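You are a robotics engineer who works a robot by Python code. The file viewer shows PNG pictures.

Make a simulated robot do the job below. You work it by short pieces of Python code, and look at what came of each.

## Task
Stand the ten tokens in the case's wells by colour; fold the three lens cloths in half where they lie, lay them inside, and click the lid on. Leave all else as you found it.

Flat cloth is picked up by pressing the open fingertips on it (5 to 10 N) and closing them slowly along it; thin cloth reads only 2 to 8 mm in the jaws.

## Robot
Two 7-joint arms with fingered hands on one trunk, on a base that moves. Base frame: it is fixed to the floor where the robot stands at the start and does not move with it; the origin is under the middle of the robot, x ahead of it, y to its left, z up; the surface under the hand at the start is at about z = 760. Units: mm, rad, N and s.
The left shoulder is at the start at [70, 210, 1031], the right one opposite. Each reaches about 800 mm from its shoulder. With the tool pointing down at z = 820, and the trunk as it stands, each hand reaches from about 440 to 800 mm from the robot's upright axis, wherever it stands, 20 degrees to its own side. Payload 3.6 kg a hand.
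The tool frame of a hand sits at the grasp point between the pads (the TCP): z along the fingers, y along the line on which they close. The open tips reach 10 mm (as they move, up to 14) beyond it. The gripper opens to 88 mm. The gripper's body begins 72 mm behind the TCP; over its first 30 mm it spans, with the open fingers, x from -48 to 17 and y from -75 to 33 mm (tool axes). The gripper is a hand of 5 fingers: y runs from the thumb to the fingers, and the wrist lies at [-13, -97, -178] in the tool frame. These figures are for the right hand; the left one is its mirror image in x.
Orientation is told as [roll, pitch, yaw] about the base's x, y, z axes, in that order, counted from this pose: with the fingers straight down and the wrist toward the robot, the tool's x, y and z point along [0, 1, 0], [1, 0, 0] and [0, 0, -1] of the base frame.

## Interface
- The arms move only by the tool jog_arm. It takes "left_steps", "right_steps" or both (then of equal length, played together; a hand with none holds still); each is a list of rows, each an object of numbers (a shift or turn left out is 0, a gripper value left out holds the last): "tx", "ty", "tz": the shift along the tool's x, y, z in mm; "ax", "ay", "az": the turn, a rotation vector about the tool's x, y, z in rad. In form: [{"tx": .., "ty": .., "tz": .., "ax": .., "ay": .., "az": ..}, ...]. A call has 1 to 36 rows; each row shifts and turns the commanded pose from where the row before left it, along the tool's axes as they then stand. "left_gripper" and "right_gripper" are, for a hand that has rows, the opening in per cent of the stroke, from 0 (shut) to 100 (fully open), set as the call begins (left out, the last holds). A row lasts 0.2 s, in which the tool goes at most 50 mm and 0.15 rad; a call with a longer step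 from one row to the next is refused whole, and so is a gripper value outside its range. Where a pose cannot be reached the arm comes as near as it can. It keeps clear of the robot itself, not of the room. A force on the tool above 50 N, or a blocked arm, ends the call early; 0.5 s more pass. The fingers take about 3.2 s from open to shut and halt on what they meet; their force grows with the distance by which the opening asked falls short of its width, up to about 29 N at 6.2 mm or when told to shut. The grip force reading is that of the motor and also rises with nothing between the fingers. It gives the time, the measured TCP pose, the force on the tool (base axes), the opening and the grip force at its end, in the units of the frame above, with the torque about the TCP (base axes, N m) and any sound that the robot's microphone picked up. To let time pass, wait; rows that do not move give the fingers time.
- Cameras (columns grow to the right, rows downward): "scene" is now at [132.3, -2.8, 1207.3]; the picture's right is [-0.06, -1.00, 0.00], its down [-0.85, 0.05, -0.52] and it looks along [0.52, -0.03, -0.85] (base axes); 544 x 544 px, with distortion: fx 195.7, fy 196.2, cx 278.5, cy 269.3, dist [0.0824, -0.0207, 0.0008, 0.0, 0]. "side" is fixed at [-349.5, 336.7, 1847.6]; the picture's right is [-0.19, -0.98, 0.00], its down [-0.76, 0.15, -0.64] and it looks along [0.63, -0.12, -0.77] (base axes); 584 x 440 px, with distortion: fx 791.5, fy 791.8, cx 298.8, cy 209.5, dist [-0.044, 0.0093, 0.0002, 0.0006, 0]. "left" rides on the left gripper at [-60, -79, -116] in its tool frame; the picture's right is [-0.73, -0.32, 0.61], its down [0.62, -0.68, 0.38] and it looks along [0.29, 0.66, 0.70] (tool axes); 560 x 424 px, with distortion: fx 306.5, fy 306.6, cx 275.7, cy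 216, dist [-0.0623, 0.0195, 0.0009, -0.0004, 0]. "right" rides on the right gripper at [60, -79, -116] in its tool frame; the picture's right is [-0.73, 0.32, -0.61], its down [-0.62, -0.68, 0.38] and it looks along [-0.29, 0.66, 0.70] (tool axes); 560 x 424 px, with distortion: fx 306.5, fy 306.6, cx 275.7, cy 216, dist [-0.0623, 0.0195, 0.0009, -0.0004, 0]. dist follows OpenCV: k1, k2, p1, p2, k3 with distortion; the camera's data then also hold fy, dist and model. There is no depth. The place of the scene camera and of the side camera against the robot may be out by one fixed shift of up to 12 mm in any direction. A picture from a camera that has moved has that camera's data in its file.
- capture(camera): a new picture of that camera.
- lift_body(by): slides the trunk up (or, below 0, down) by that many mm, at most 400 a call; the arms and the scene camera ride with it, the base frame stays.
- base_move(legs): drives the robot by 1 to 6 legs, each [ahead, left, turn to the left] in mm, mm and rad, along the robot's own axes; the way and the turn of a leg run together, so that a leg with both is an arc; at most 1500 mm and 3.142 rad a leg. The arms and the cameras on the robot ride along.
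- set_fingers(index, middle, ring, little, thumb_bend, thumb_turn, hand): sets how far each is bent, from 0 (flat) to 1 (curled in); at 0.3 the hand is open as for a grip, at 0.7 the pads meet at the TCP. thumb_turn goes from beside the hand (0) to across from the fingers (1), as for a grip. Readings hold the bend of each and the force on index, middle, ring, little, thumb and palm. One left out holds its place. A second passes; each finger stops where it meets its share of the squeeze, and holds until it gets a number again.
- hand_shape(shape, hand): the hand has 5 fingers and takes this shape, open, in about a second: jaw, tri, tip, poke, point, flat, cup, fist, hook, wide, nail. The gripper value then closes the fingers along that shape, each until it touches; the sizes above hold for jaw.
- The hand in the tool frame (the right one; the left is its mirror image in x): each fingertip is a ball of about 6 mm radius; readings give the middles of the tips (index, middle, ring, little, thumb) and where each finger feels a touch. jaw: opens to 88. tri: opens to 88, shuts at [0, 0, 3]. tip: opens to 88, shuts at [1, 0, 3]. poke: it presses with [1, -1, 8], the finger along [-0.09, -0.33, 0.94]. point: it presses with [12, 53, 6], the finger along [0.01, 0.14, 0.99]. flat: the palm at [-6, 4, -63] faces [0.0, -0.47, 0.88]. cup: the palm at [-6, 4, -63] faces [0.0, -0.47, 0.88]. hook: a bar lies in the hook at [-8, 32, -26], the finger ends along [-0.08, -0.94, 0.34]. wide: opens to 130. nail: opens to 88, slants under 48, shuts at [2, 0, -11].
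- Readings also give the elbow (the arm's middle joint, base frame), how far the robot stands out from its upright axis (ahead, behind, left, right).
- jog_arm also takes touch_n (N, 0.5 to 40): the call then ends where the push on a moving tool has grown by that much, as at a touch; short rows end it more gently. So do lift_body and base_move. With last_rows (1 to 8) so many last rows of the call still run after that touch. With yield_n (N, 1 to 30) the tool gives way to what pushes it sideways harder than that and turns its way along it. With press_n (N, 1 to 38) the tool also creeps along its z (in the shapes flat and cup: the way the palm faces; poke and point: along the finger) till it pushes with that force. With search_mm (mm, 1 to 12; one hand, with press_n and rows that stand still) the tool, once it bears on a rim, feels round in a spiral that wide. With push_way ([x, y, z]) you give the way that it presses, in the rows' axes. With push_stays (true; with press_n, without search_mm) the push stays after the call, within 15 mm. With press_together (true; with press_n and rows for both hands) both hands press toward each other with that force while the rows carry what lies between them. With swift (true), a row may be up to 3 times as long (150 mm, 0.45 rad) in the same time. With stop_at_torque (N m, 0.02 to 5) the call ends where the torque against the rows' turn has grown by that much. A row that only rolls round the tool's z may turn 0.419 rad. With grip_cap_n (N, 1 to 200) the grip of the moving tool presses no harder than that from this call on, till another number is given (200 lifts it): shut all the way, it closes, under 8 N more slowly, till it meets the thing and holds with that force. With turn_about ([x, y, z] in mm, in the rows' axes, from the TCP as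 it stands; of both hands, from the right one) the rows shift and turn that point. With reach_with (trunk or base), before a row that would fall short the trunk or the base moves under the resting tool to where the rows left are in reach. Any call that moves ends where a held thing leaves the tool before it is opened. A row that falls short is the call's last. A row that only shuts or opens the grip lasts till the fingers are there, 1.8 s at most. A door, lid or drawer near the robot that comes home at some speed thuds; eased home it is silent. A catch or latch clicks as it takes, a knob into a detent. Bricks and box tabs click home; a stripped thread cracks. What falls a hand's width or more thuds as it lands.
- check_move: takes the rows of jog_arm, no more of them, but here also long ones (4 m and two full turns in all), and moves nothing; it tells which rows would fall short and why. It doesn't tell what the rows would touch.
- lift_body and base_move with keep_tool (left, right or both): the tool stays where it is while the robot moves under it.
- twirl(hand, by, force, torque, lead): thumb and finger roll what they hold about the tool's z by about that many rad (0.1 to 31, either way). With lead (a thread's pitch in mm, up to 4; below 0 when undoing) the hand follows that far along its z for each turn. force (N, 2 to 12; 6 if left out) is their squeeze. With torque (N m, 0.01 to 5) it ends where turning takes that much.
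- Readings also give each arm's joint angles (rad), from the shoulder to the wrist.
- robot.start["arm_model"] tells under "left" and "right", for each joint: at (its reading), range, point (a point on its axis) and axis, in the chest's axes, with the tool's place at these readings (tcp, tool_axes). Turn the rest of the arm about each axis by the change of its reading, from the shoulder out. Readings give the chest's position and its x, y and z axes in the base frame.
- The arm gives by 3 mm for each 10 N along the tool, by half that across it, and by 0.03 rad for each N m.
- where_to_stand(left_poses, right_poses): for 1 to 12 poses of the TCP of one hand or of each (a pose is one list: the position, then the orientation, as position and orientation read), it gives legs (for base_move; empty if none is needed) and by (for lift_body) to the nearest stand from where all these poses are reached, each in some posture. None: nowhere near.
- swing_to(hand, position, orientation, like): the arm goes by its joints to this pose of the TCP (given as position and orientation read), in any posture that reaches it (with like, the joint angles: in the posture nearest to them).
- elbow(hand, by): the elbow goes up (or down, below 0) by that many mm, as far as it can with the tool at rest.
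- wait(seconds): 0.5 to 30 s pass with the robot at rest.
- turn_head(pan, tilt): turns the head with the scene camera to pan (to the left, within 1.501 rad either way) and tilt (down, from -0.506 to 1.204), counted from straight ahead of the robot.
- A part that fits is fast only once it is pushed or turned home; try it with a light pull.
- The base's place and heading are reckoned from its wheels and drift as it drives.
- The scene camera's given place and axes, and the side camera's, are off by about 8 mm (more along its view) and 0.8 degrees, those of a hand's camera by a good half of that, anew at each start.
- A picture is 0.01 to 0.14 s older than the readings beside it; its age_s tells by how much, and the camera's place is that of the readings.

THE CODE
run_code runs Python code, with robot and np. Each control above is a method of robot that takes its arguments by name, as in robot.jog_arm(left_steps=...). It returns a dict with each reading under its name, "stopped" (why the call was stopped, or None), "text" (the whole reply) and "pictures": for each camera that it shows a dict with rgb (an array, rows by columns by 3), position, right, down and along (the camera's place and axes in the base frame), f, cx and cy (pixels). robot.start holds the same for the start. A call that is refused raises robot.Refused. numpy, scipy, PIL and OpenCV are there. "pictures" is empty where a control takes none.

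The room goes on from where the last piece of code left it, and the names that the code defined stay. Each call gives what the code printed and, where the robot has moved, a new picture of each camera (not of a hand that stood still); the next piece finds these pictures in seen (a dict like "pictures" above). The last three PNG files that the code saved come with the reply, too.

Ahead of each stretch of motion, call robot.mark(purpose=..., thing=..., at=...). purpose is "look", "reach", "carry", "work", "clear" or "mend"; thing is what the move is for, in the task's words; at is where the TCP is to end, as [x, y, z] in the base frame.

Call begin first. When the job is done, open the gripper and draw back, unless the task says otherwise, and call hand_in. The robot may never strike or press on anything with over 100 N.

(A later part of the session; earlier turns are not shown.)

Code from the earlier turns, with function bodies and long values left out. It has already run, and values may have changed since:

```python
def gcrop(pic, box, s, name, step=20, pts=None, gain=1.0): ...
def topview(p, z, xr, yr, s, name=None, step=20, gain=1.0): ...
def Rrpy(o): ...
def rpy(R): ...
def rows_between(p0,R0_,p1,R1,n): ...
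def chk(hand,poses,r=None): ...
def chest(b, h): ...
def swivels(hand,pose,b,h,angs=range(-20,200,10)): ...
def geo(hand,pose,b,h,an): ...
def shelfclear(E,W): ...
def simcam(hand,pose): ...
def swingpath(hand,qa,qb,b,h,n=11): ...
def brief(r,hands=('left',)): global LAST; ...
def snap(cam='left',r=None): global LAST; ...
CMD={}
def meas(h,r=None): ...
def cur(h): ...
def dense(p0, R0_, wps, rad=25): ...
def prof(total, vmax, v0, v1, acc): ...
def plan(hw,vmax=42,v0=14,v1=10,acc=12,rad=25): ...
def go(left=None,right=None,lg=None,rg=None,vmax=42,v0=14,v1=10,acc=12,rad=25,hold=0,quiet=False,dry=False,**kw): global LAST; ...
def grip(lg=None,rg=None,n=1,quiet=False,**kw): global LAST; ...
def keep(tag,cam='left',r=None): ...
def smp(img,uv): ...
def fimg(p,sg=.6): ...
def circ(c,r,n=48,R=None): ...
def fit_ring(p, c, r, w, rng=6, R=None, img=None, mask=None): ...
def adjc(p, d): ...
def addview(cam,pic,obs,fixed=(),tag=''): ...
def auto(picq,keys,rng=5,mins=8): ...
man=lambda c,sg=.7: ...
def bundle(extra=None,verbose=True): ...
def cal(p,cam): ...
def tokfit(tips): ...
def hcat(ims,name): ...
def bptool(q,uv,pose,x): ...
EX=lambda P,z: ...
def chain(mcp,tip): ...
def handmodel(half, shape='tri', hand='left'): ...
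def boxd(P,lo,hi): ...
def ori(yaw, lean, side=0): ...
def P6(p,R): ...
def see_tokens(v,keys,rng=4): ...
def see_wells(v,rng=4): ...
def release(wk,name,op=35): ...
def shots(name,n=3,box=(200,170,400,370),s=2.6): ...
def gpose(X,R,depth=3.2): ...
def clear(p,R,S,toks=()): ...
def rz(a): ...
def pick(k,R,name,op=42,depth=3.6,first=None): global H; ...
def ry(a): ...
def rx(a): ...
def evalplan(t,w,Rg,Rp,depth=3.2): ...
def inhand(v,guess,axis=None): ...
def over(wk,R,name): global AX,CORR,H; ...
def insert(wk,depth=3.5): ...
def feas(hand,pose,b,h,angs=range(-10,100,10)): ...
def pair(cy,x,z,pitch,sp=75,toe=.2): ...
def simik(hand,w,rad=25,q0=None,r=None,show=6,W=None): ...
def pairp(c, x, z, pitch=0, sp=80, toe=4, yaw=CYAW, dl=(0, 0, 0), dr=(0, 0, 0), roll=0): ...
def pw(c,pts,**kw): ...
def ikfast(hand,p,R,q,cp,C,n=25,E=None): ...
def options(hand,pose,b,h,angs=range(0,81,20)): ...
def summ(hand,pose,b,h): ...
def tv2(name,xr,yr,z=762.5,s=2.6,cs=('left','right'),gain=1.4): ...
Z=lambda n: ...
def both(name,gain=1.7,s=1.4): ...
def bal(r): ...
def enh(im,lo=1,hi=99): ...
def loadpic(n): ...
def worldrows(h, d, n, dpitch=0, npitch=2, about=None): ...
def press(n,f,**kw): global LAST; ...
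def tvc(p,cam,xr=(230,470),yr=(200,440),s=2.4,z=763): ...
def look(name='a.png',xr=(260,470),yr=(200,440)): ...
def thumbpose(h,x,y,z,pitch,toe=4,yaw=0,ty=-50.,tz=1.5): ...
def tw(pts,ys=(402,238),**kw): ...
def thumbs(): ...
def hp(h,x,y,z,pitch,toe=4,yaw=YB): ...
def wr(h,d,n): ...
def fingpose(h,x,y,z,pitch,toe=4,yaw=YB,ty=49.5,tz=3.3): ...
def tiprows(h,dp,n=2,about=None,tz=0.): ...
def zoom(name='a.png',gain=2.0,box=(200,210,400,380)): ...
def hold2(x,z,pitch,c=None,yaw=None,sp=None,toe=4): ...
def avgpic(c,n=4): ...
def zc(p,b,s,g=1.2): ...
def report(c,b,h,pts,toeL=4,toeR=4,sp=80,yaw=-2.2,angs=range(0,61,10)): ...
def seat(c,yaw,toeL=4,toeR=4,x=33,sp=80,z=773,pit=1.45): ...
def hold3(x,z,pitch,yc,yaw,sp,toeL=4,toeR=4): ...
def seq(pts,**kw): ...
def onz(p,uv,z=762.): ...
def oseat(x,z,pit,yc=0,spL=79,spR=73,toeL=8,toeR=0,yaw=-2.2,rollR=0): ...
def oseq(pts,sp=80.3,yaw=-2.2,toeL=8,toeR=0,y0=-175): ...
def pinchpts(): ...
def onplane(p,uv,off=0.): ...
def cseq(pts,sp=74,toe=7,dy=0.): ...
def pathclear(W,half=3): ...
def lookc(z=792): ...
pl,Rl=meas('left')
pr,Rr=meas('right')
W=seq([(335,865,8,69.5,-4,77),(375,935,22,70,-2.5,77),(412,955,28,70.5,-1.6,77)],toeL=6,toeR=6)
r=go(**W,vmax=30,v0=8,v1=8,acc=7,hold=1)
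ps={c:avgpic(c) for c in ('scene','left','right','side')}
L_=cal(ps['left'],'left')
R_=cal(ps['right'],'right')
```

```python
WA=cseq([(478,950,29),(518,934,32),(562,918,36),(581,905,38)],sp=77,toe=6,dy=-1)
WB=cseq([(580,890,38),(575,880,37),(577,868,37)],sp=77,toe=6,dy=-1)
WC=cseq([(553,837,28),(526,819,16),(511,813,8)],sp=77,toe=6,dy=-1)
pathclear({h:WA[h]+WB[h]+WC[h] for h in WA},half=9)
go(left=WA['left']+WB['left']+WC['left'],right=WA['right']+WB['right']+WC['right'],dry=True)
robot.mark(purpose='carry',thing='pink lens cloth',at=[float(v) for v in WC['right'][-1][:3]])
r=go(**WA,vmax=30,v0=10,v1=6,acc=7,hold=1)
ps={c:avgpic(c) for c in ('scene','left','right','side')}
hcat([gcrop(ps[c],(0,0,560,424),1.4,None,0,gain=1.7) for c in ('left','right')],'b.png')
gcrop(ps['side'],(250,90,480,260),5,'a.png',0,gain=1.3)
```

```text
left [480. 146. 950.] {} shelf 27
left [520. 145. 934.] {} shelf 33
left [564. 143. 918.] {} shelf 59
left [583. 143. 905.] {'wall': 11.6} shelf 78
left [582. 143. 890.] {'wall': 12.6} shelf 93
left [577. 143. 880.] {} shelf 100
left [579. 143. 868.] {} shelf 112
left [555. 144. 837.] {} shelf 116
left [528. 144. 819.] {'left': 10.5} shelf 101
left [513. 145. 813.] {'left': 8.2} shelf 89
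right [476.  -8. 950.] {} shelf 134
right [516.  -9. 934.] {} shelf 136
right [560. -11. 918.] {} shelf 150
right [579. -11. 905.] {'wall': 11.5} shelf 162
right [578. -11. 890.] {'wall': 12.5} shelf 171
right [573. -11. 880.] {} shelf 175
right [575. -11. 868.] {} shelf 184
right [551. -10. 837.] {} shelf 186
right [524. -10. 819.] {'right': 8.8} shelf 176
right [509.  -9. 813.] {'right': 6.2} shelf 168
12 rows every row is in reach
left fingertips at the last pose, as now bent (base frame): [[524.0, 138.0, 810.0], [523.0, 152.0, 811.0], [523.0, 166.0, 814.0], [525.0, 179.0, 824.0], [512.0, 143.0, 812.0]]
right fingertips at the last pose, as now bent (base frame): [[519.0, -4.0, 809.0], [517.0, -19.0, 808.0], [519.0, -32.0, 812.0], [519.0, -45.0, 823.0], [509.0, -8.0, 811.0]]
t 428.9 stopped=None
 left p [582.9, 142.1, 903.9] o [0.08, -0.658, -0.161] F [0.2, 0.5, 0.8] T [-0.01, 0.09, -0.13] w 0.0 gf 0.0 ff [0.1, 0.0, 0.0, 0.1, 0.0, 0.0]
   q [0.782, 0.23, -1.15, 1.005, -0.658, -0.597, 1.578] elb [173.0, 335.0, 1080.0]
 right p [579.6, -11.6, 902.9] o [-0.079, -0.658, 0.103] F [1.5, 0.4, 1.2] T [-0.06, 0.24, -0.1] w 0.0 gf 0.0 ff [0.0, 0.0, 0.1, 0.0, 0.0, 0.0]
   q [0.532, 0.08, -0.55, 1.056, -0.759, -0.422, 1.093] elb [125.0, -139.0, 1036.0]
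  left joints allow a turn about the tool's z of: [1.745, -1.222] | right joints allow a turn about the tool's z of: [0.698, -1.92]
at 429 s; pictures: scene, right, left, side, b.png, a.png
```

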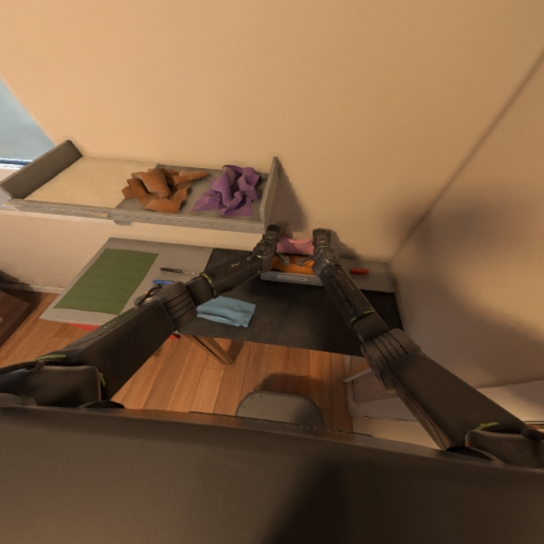

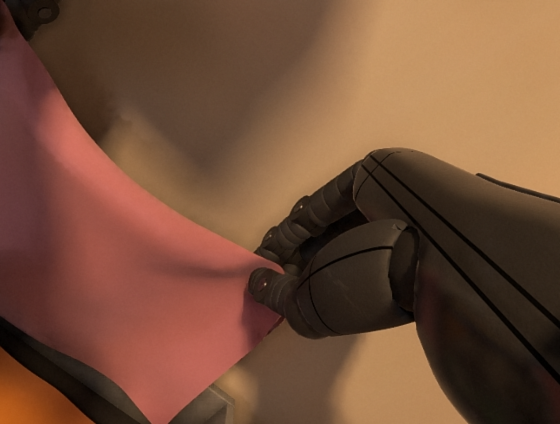

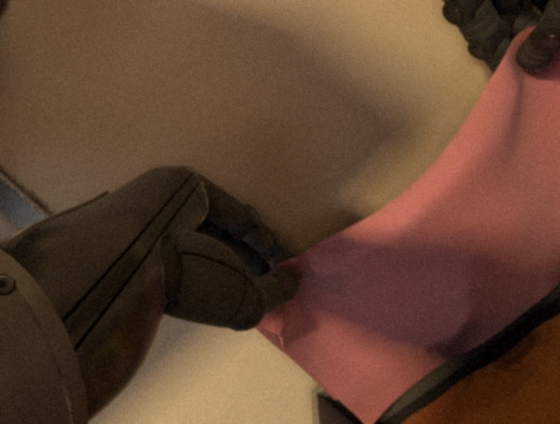

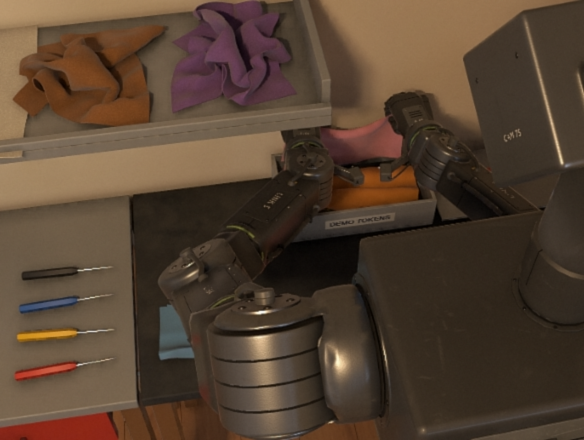

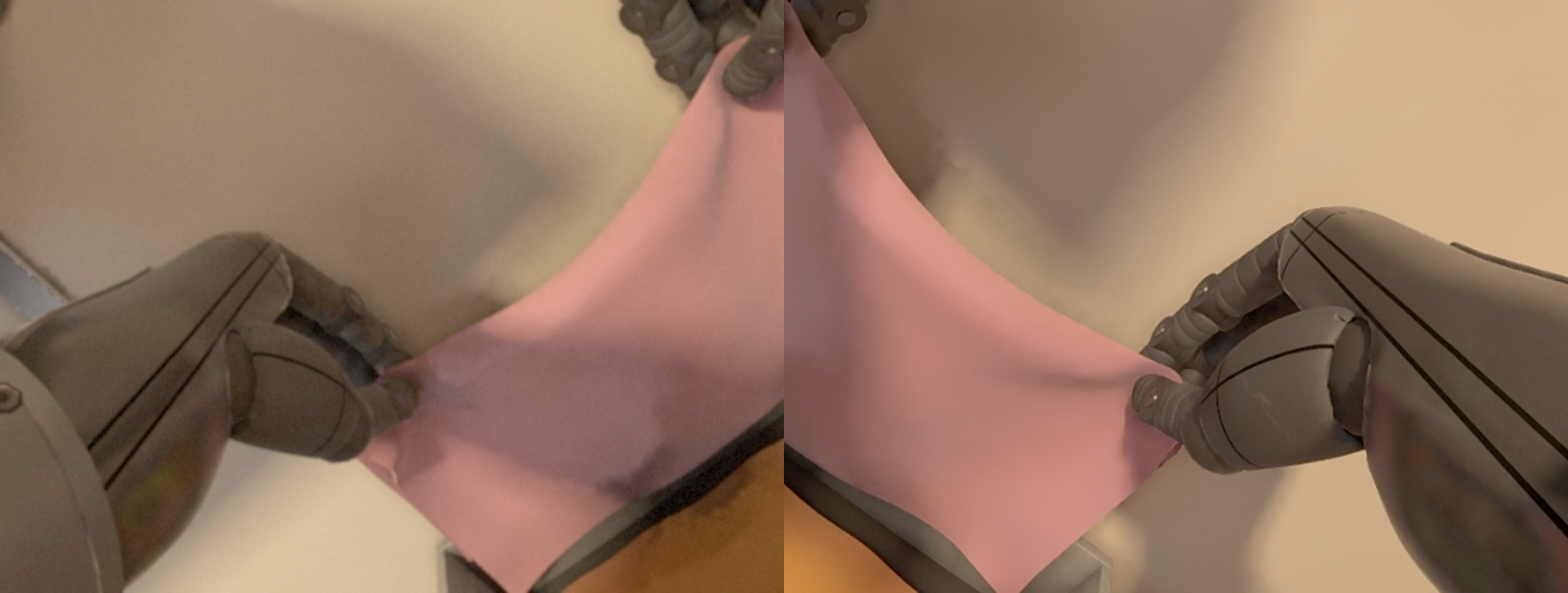

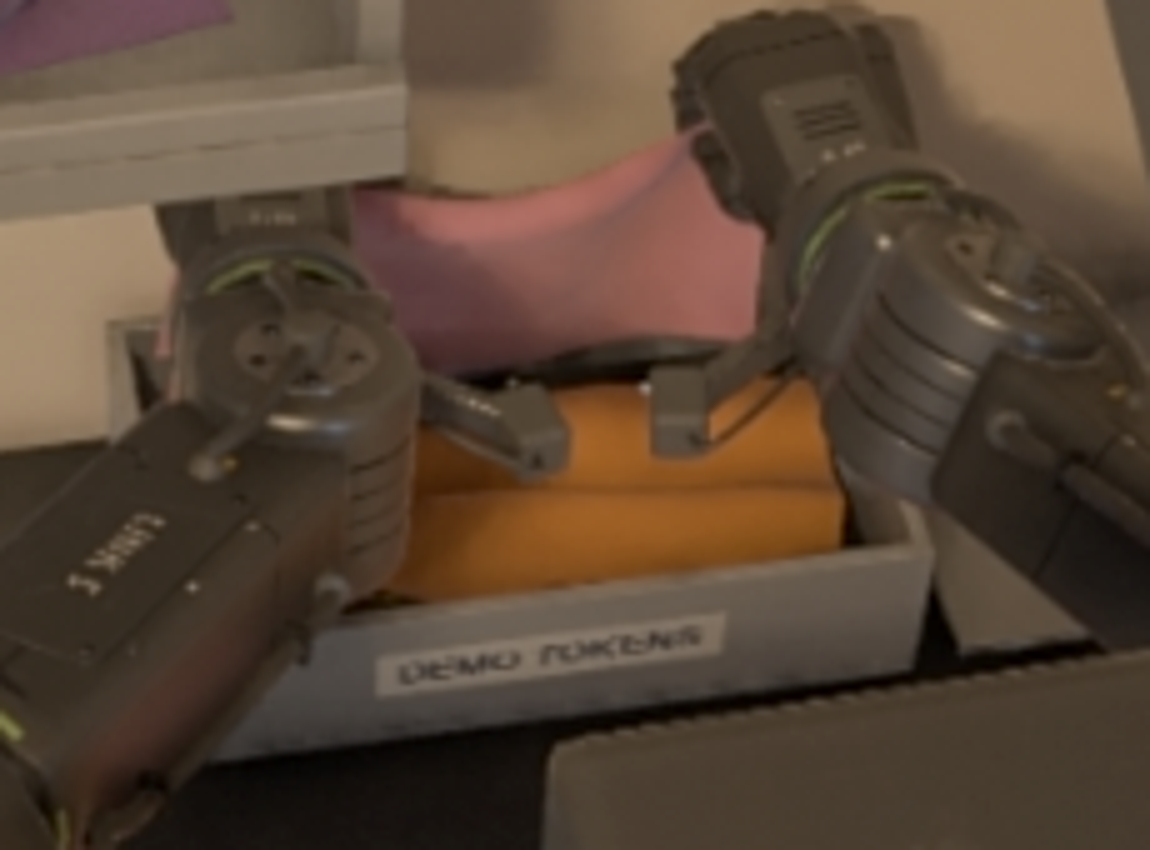

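```python
r=go(**WB,vmax=10,v0=6,v1=5,acc=4,rad=8)
ps={c:avgpic(c) for c in ('scene','left','right','side')}
hcat([gcrop(ps[c],(0,0,560,424),1.4,None,0,gain=1.7) for c in ('left','right')],'b.png')
gcrop(ps['side'],(250,90,480,260),5,'a.png',0,gain=1.3)
```

```text
t 431.3 stopped=None
 left p [579.3, 141.9, 867.6] o [0.077, -0.648, -0.157] F [0.3, 0.1, 0.7] T [0.03, 0.09, -0.09] w 0.0 gf 0.0 ff [0.0, 0.0, 0.0, 0.0, 0.1, 0.0]
   q [0.75, 0.161, -1.133, 0.843, -0.836, -0.529, 1.737] elb [168.0, 314.0, 1072.0]
 right p [575.2, -12.2, 866.7] o [-0.079, -0.644, 0.101] F [1.7, 0.4, 1.1] T [-0.06, 0.25, -0.11] w 0.0 gf 0.0 ff [0.1, 0.0, 0.1, 0.0, 0.0, 0.0]
   q [0.52, 0.014, -0.464, 0.911, -1.018, -0.323, 1.265] elb [123.0, -121.0, 1035.0]
  left joints allow a turn about the tool's z of: [1.396, -0.873] | right joints allow a turn about the tool's z of: [1.047, -1.571]
at 431 s; pictures: scene, right, left, side, b.png, a.png
```

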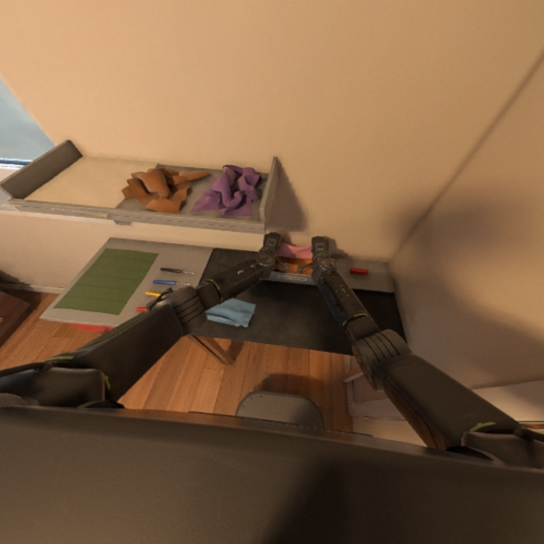

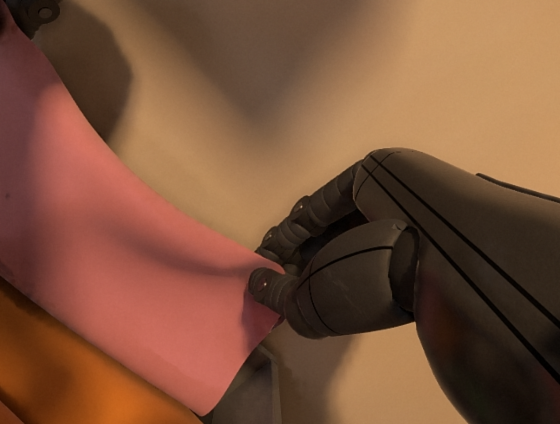

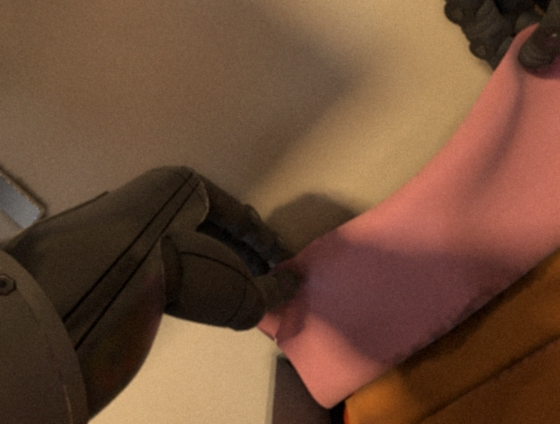

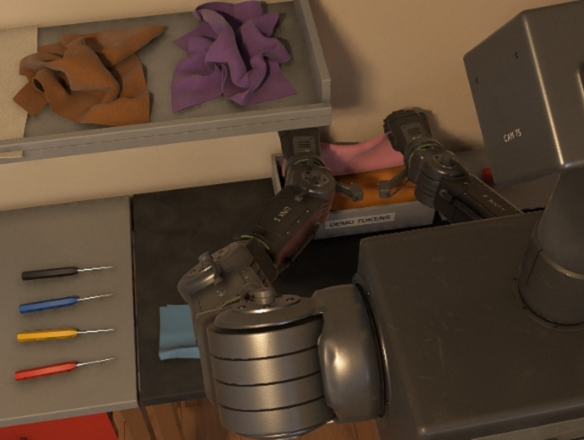

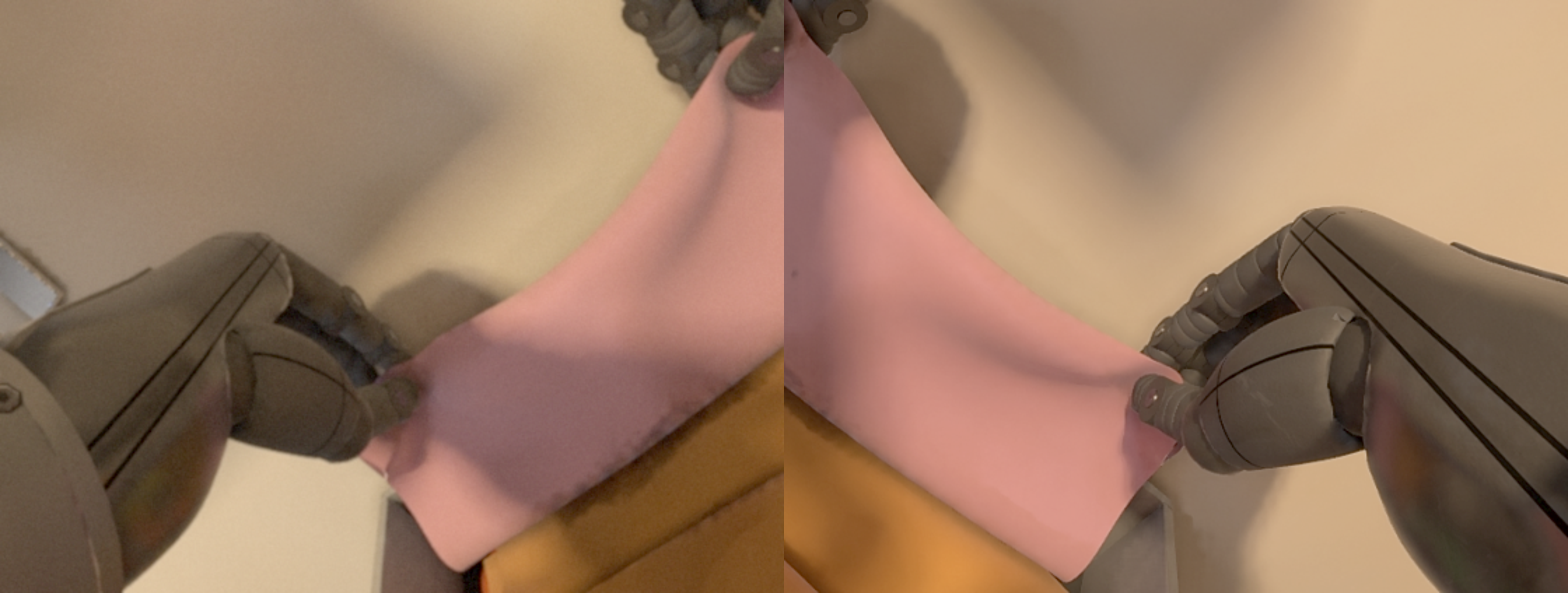

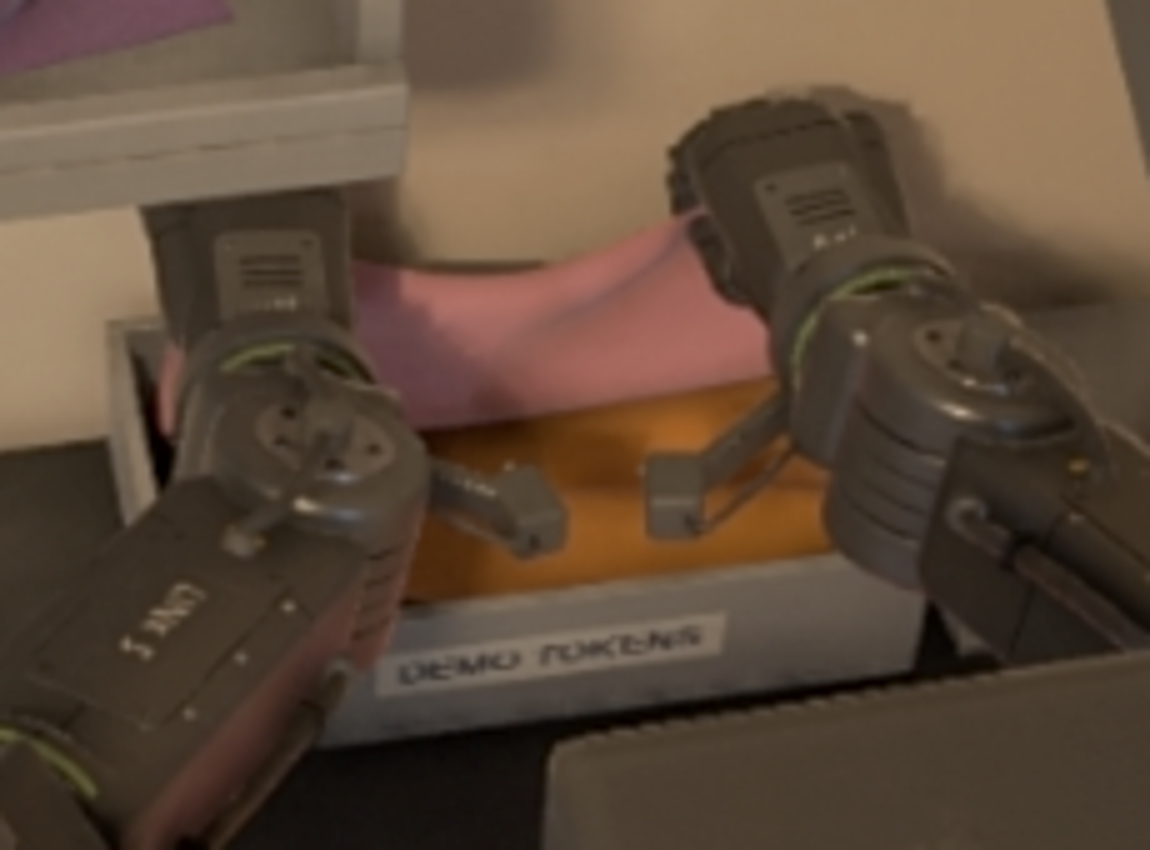

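```python
r=go(**WC,vmax=18,v0=8,v1=5,acc=5,hold=1)
ps=lookc(797)
```

```text
t 434.0 stopped=None
 left p [512.8, 144.3, 812.4] o [0.012, -0.14, -0.138] F [0.6, 0.4, 0.7] T [-0.04, 0.1, -0.06] w 0.0 gf 0.1 ff [0.0, 0.0, 0.0, 0.0, 0.0, 0.0]
   q [0.838, 0.251, -1.316, 0.988, 0.211, -0.686, 1.066] elb [181.0, 340.0, 1090.0]
 right p [509.1, -10.6, 811.4] o [-0.014, -0.14, 0.075] F [0.9, -0.1, 0.5] T [0.0, 0.15, 0.0] w 0.0 gf 0.0 ff [0.0, 0.0, 0.0, 0.0, 0.1, 0.0]
   q [0.578, 0.157, -0.737, 1.04, 0.01, -0.749, 0.675] elb [133.0, -159.0, 1044.0]
  left joints allow a turn about the tool's z of: [0.349, -1.047] | right joints allow a turn about the tool's z of: [1.047, -0.698]
at 434 s; pictures: scene, right, left, side, b.png, a.png
```

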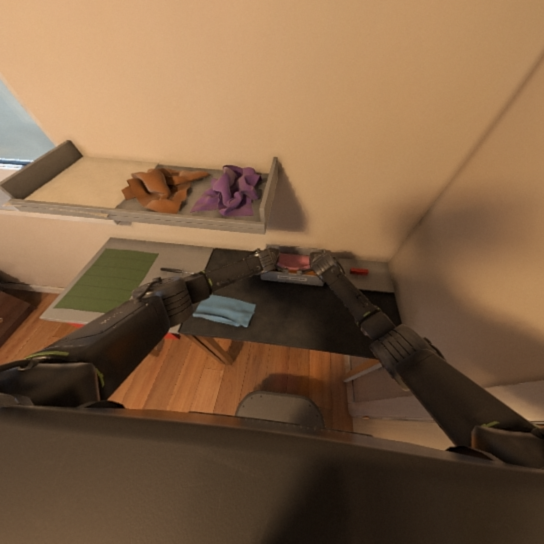

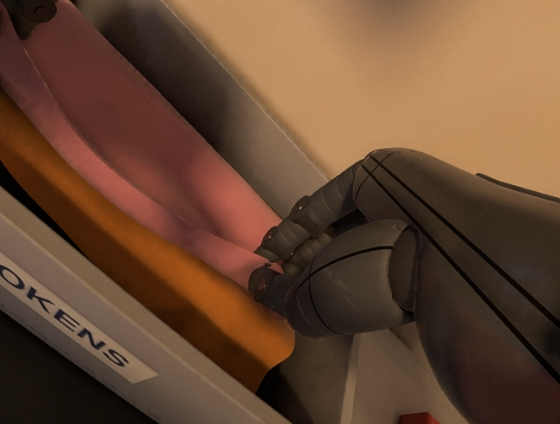

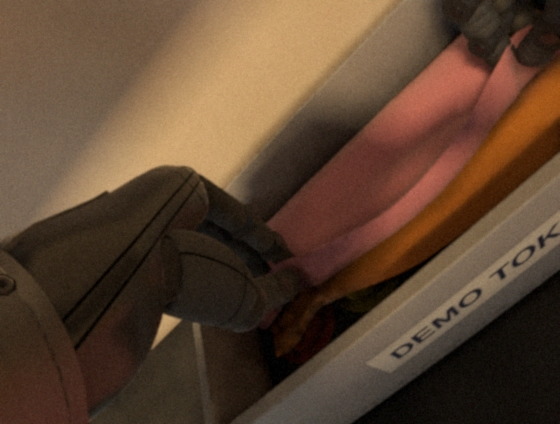

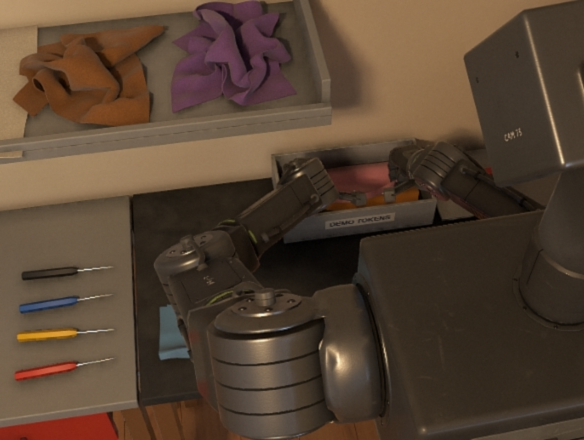

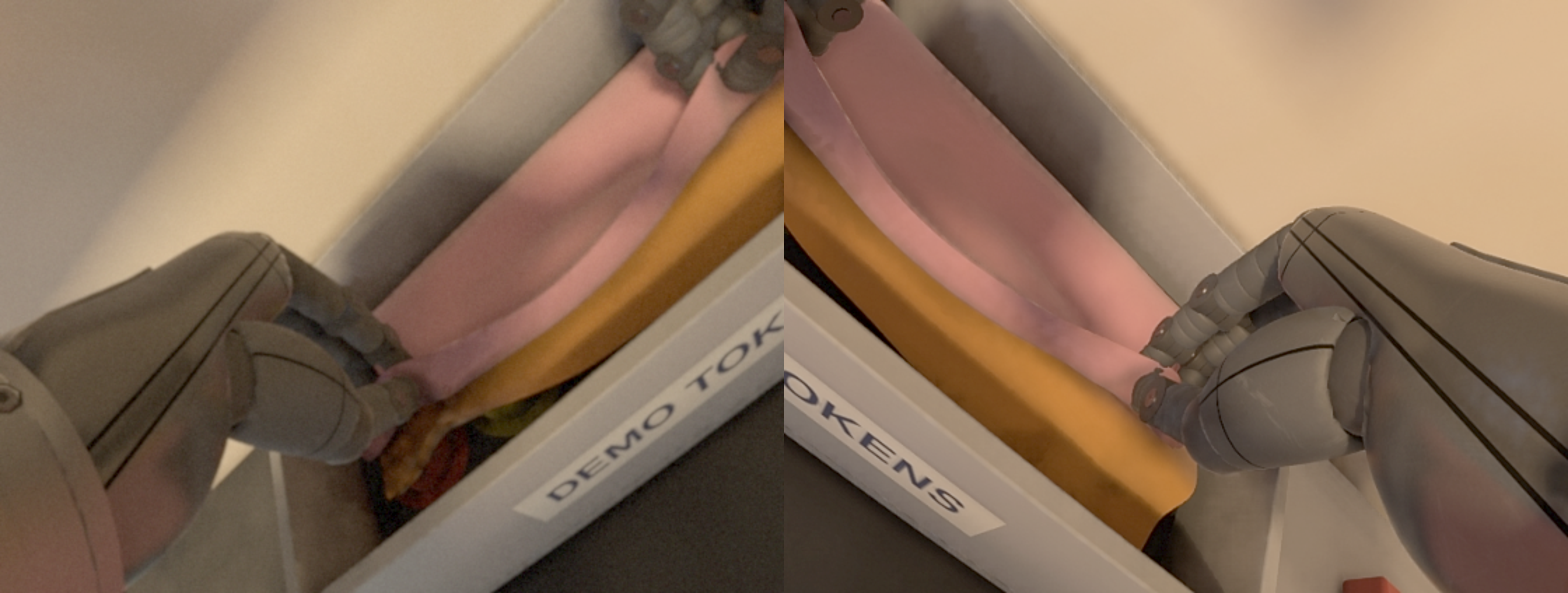

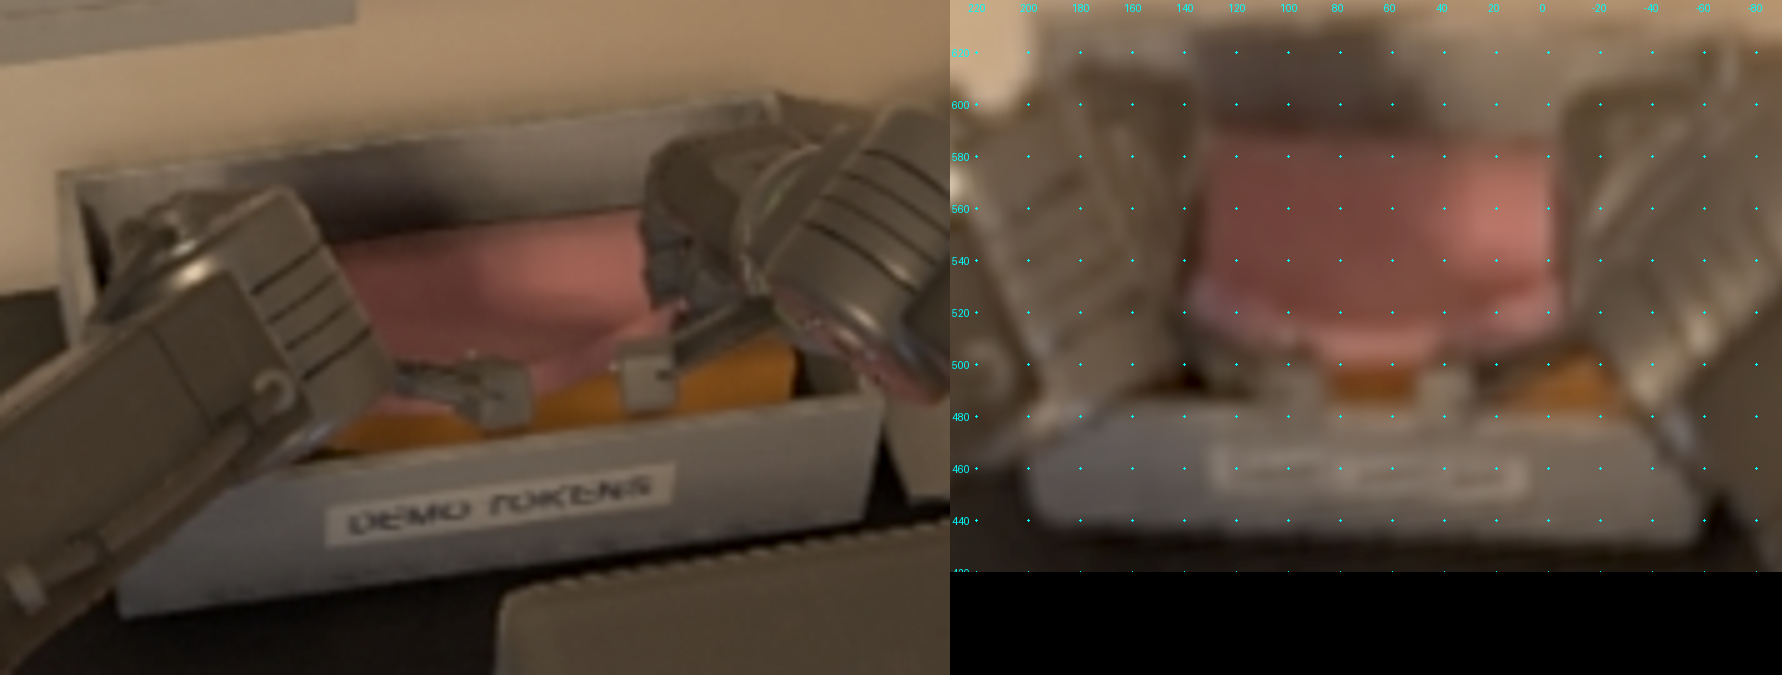

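```python
robot.mark(purpose='clear',thing='pink lens cloth',at=[505.,-10.,875.])
rows=[dict(tx=0.),dict(tx=0.),dict(tx=0.),dict(tx=0.),dict(tz=-1.),dict(tz=-3.),dict(tz=-7.,ty=0.5),dict(tz=-12.,ty=1.),dict(tz=-16.,ty=1.),dict(tz=-14.),dict(tz=-10.)]
r=robot.jog_arm(left_steps=rows,right_steps=rows,left_gripper=24.,right_gripper=24.); CMD.clear(); brief(r,('left','right')); print(r['left_fingertips'],r['right_fingertips'])
ps=lookc(797)
hcat([topview(cal(ps['left'],'left'),795,(440,630),(-80,220),2.8,None,20,1.6),topview(cal(ps['right'],'right'),795,(440,630),(-80,220),2.8,None,20,1.6)],'c.png')
```

```text
t 437.9 stopped=None
 left p [506.1, 144.2, 875.2] o [0.01, -0.141, -0.138] F [0.0, 0.9, 0.3] T [-0.11, 0.02, -0.11] w 22.3 gf 0.0 ff [0.0, 0.0, 0.0, 0.0, 0.1, 0.0]
   q [0.878, 0.363, -1.276, 1.274, 0.279, -0.885, 1.028] elb [184.0, 374.0, 1106.0]
 right p [503.1, -9.0, 874.1] o [-0.014, -0.14, 0.075] F [0.4, -0.3, 0.3] T [0.0, 0.09, 0.01] w 21.2 gf 0.0 ff [0.0, 0.0, 0.1, 0.0, 0.0, 0.0]
   q [0.567, 0.222, -0.709, 1.311, 0.068, -0.97, 0.635] elb [129.0, -179.0, 1045.0]
  left joints allow a turn about the tool's z of: [0.524, -0.873] | right joints allow a turn about the tool's z of: [1.047, -1.571]
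[[-5.4, 16.3, 2.5], [8.7, 16.5, 3.2], [22.3, 16.1, -0.4], [36.3, 19.0, -11.2], [-0.1, -18.1, 1.4]] [[5.1, 16.8, 2.5], [-8.6, 16.6, 3.4], [-22.6, 16.5, 0.9], [-35.6, 18.7, -10.4], [-0.5, -16.6, 3.5]]
at 438 s; pictures: scene, right, left, side, b.png, a.png, c.png
```

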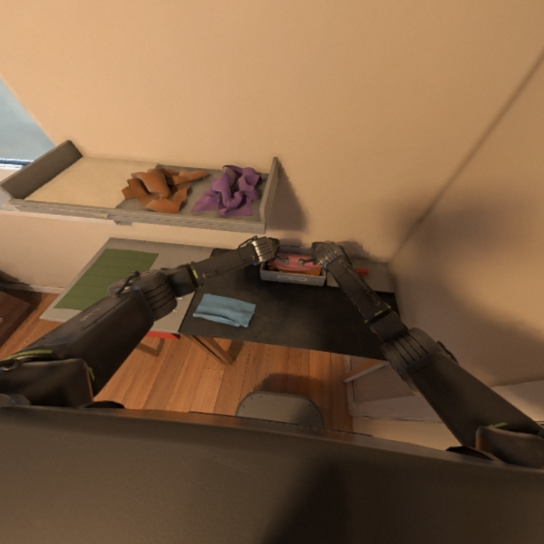

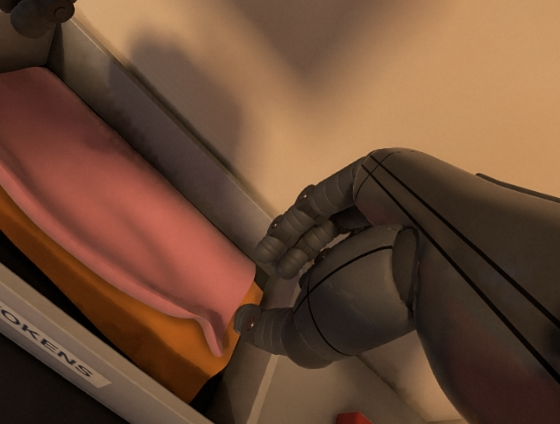

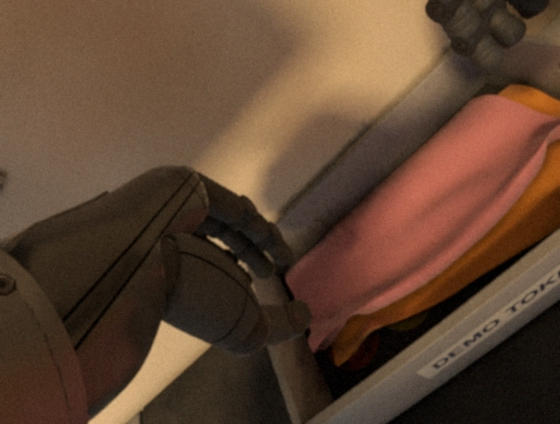

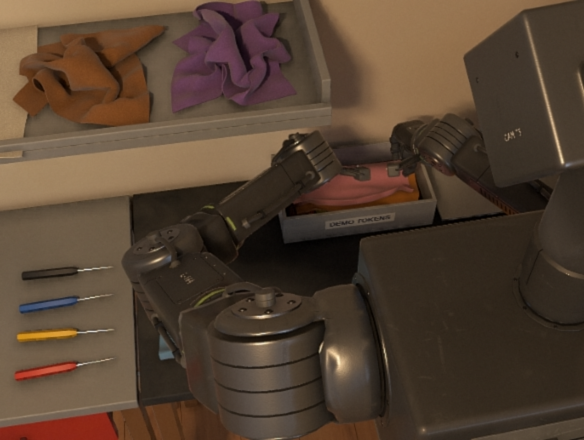

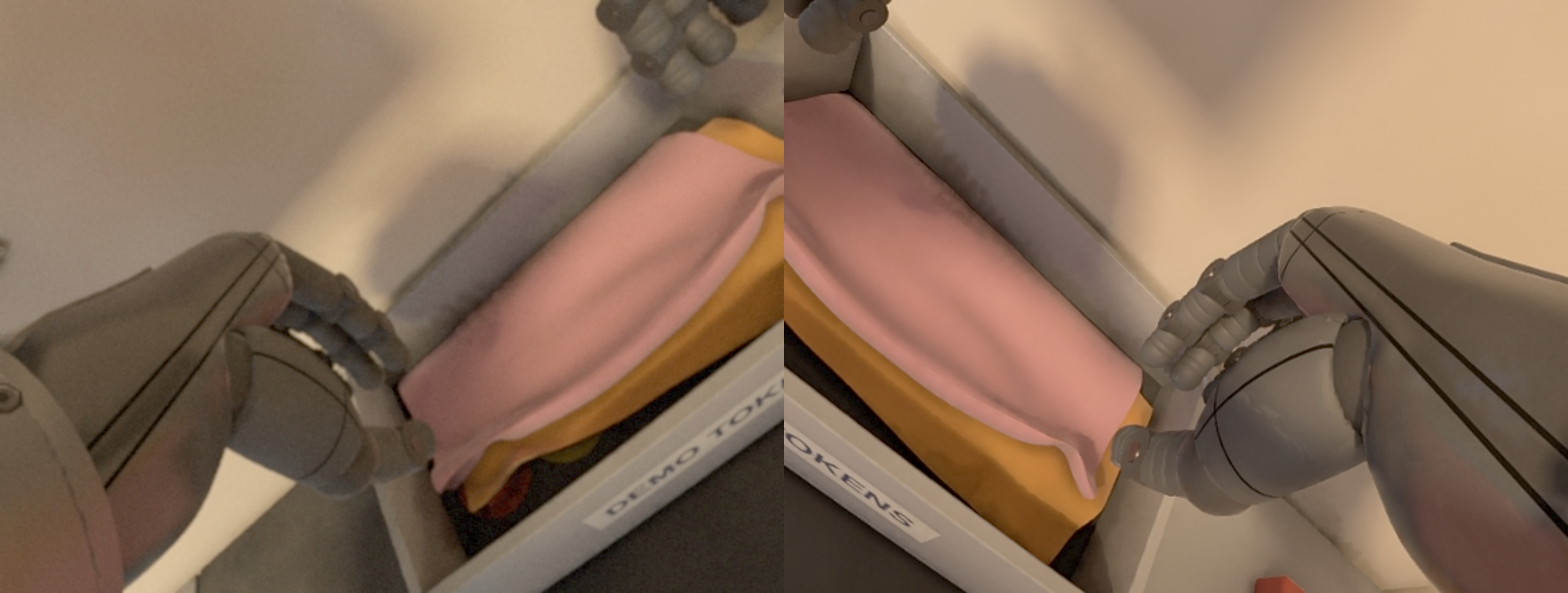

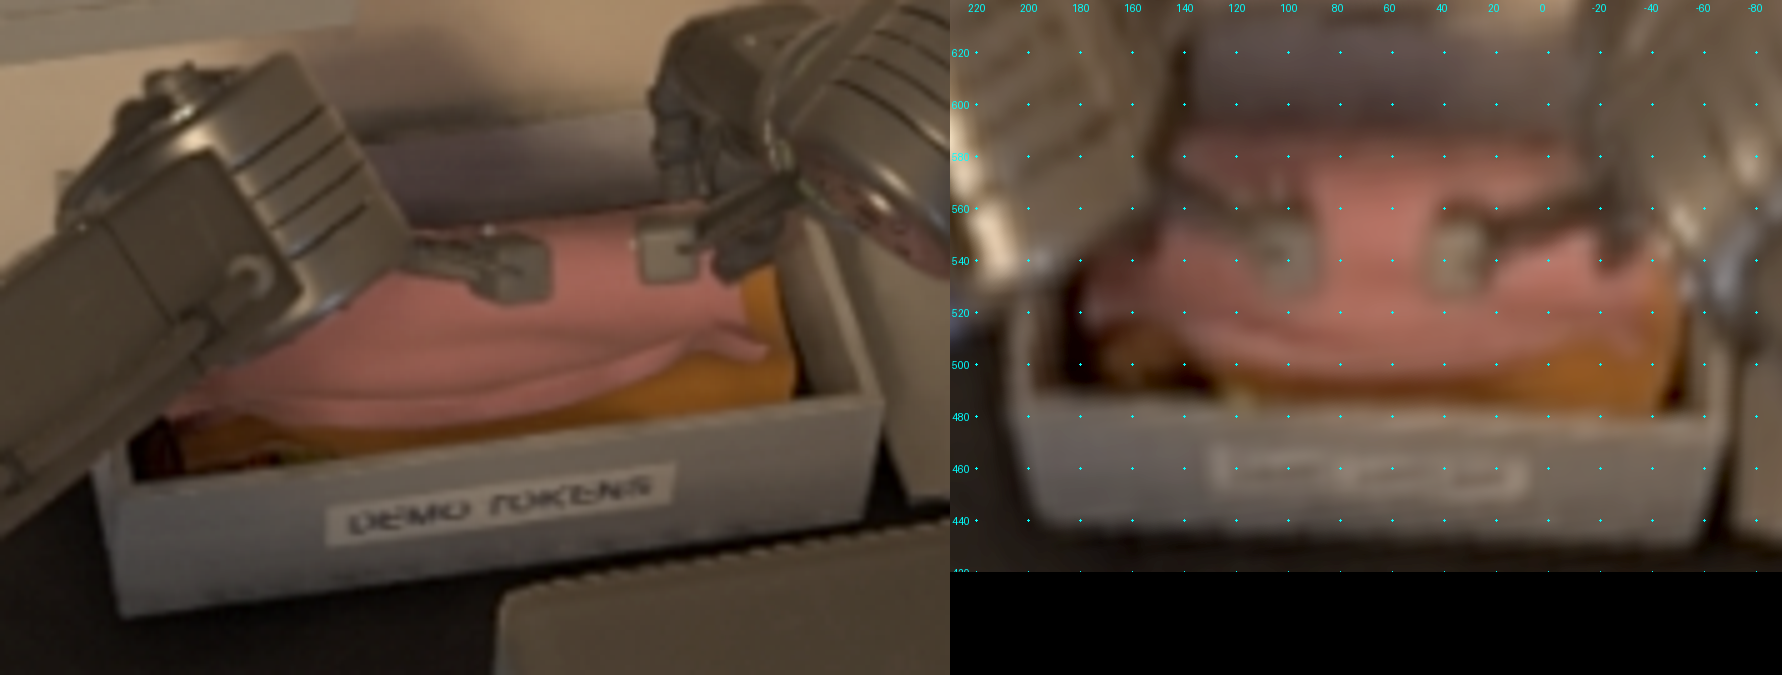

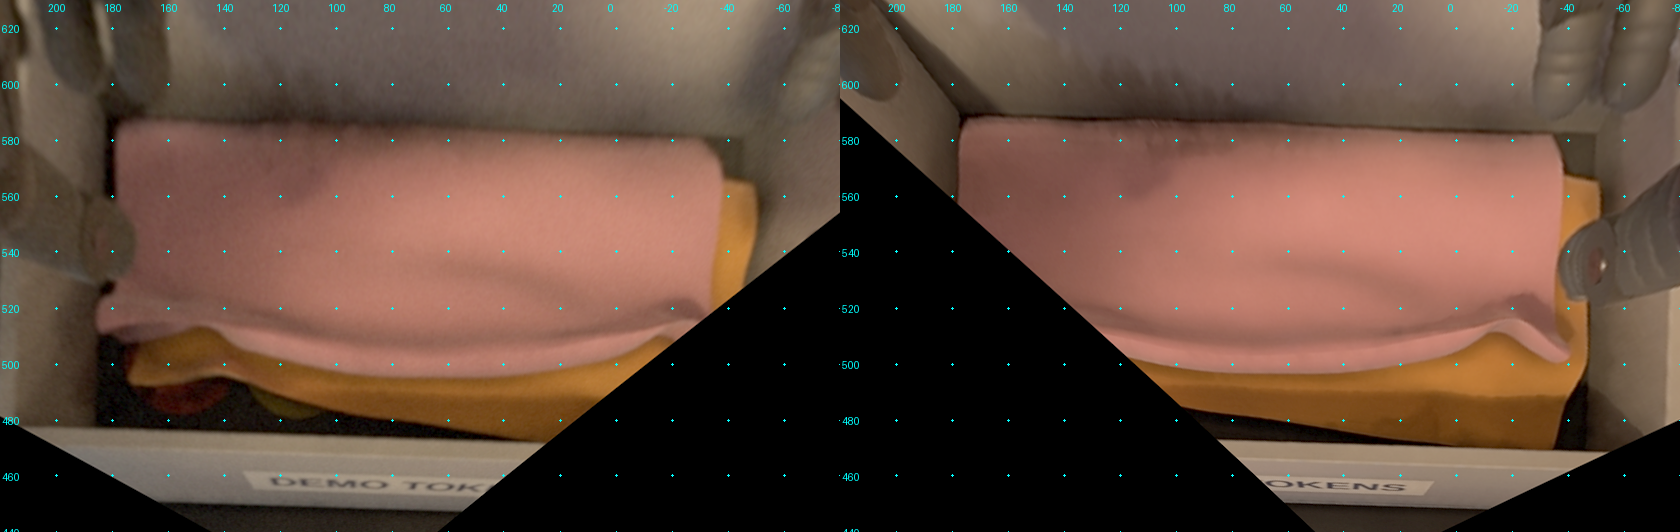

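```python
CB=np.array([272.,322.])
pts=[(0,803,1),(0,770,0),(40,865,8),(90,935,22),(120,955,28)]
for b,h in [((-140,100,0.27),258),((-145,130,0.22),258)]:
    print(b,h)
    for (x,z,pi) in pts:
        l,r_=pairp(CB,x,z,pi,sp=76,toe=6,yaw=-6.5); s=''
        for hnd,pose in (('left',l),('right',r_)):
            o=options(hnd,pose,b,h,range(20,61,10))
            s+=' | '+hnd[0]+': '+' '.join('%d:(q1 %.2f q5 %.2f q6 %.2f)'%(a,q[1],q[5],q[6]) for a,q,E in o if a in (20,40,60))
        print((x,z,pi),s)
```

```text
(-140, 100, 0.27) 258
(0, 803, 1)  | l: 20:(q1 0.25 q5 -0.99 q6 -0.36) 40:(q1 0.48 q5 -0.87 q6 -0.08) 60:(q1 0.68 q5 -0.73 q6 0.23) | r: 20:(q1 0.04 q5 -1.44 q6 1.35) 40:(q1 0.12 q5 -1.51 q6 1.58) 60:(q1 0.15 q5 -1.51 q6 1.82)
(0, 770, 0)  | l: 20:(q1 0.23 q5 -0.91 q6 -0.40) 40:(q1 0.45 q5 -0.79 q6 -0.12) 60:(q1 0.64 q5 -0.66 q6 0.19) | r: 20:(q1 0.02 q5 -1.34 q6 1.39) 40:(q1 0.10 q5 -1.40 q6 1.61) 60:(q1 0.12 q5 -1.41 q6 1.84)
(40, 865, 8)  | l: 20:(q1 0.26 q5 -1.01 q6 -0.31) 40:(q1 0.50 q5 -0.88 q6 -0.02) 60:(q1 0.71 q5 -0.74 q6 0.30) | r: 20:(q1 0.04 q5 -1.52 q6 1.23) 40:(q1 0.15 q5 -1.61 q6 1.47) 60:(q1 0.19 q5 -1.63 q6 1.73)
(90, 935, 22)  | l: 20:(q1 0.27 q5 -0.87 q6 -0.30) 40:(q1 0.51 q5 -0.73 q6 0.03) 60:(q1 0.73 q5 -0.61 q6 0.43) | r: 20:(q1 0.03 q5 -1.50 q6 1.13) 40:(q1 0.16 q5 -1.64 q6 1.36) 60:(q1 0.22 q5 -1.73 q6 1.62)
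(120, 955, 28)  | l: 20:(q1 0.26 q5 -0.77 q6 -0.31) 40:(q1 0.50 q5 -0.63 q6 0.05) 60:(q1 0.70 q5 -0.52 q6 0.51) | r: 20:(q1 0.03 q5 -1.43 q6 1.11) 40:(q1 0.16 q5 -1.59 q6 1.33) 60:(q1 0.23 q5 -1.69 q6 1.57)
(-145, 130, 0.22) 258
(0, 803, 1)  | l: 20:(q1 0.25 q5 -0.98 q6 -0.26) 40:(q1 0.49 q5 -0.87 q6 0.04) 60:(q1 0.69 q5 -0.75 q6 0.37) | r: 20:(q1 0.08 q5 -1.41 q6 1.29) 40:(q1 0.17 q5 -1.48 q6 1.53) 60:(q1 0.19 q5 -1.49 q6 1.78)
(0, 770, 0)  | l: 20:(q1 0.24 q5 -0.90 q6 -0.29) 40:(q1 0.46 q5 -0.79 q6 0.01) 60:(q1 0.64 q5 -0.68 q6 0.35) | r: 20:(q1 0.06 q5 -1.32 q6 1.33) 40:(q1 0.14 q5 -1.38 q6 1.56) 60:(q1 0.16 q5 -1.39 q6 1.80)
(40, 865, 8)  | l: 20:(q1 0.26 q5 -1.01 q6 -0.21) 40:(q1 0.51 q5 -0.89 q6 0.10) 60:(q1 0.72 q5 -0.77 q6 0.44) | r: 20:(q1 0.08 q5 -1.49 q6 1.18) 40:(q1 0.19 q5 -1.57 q6 1.43) 60:(q1 0.24 q5 -1.60 q6 1.69)
(90, 935, 22)  | l: 20:(q1 0.27 q5 -0.87 q6 -0.19) 40:(q1 0.52 q5 -0.75 q6 0.16) 60:(q1 0.73 q5 -0.66 q6 0.57) | r: 20:(q1 0.06 q5 -1.46 q6 1.09) 40:(q1 0.19 q5 -1.60 q6 1.33) 60:(q1 0.26 q5 -1.69 q6 1.58)
(120, 955, 28)  | l: 20:(q1 0.26 q5 -0.76 q6 -0.20) 40:(q1 0.50 q5 -0.65 q6 0.19) 60:(q1 0.70 q5 -0.57 q6 0.65) | r: 20:(q1 0.06 q5 -1.39 q6 1.08) 40:(q1 0.19 q5 -1.54 q6 1.30) 60:(q1 0.26 q5 -1.65 q6 1.54)
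at 438 s; pictures: none, as the robot has not moved
```

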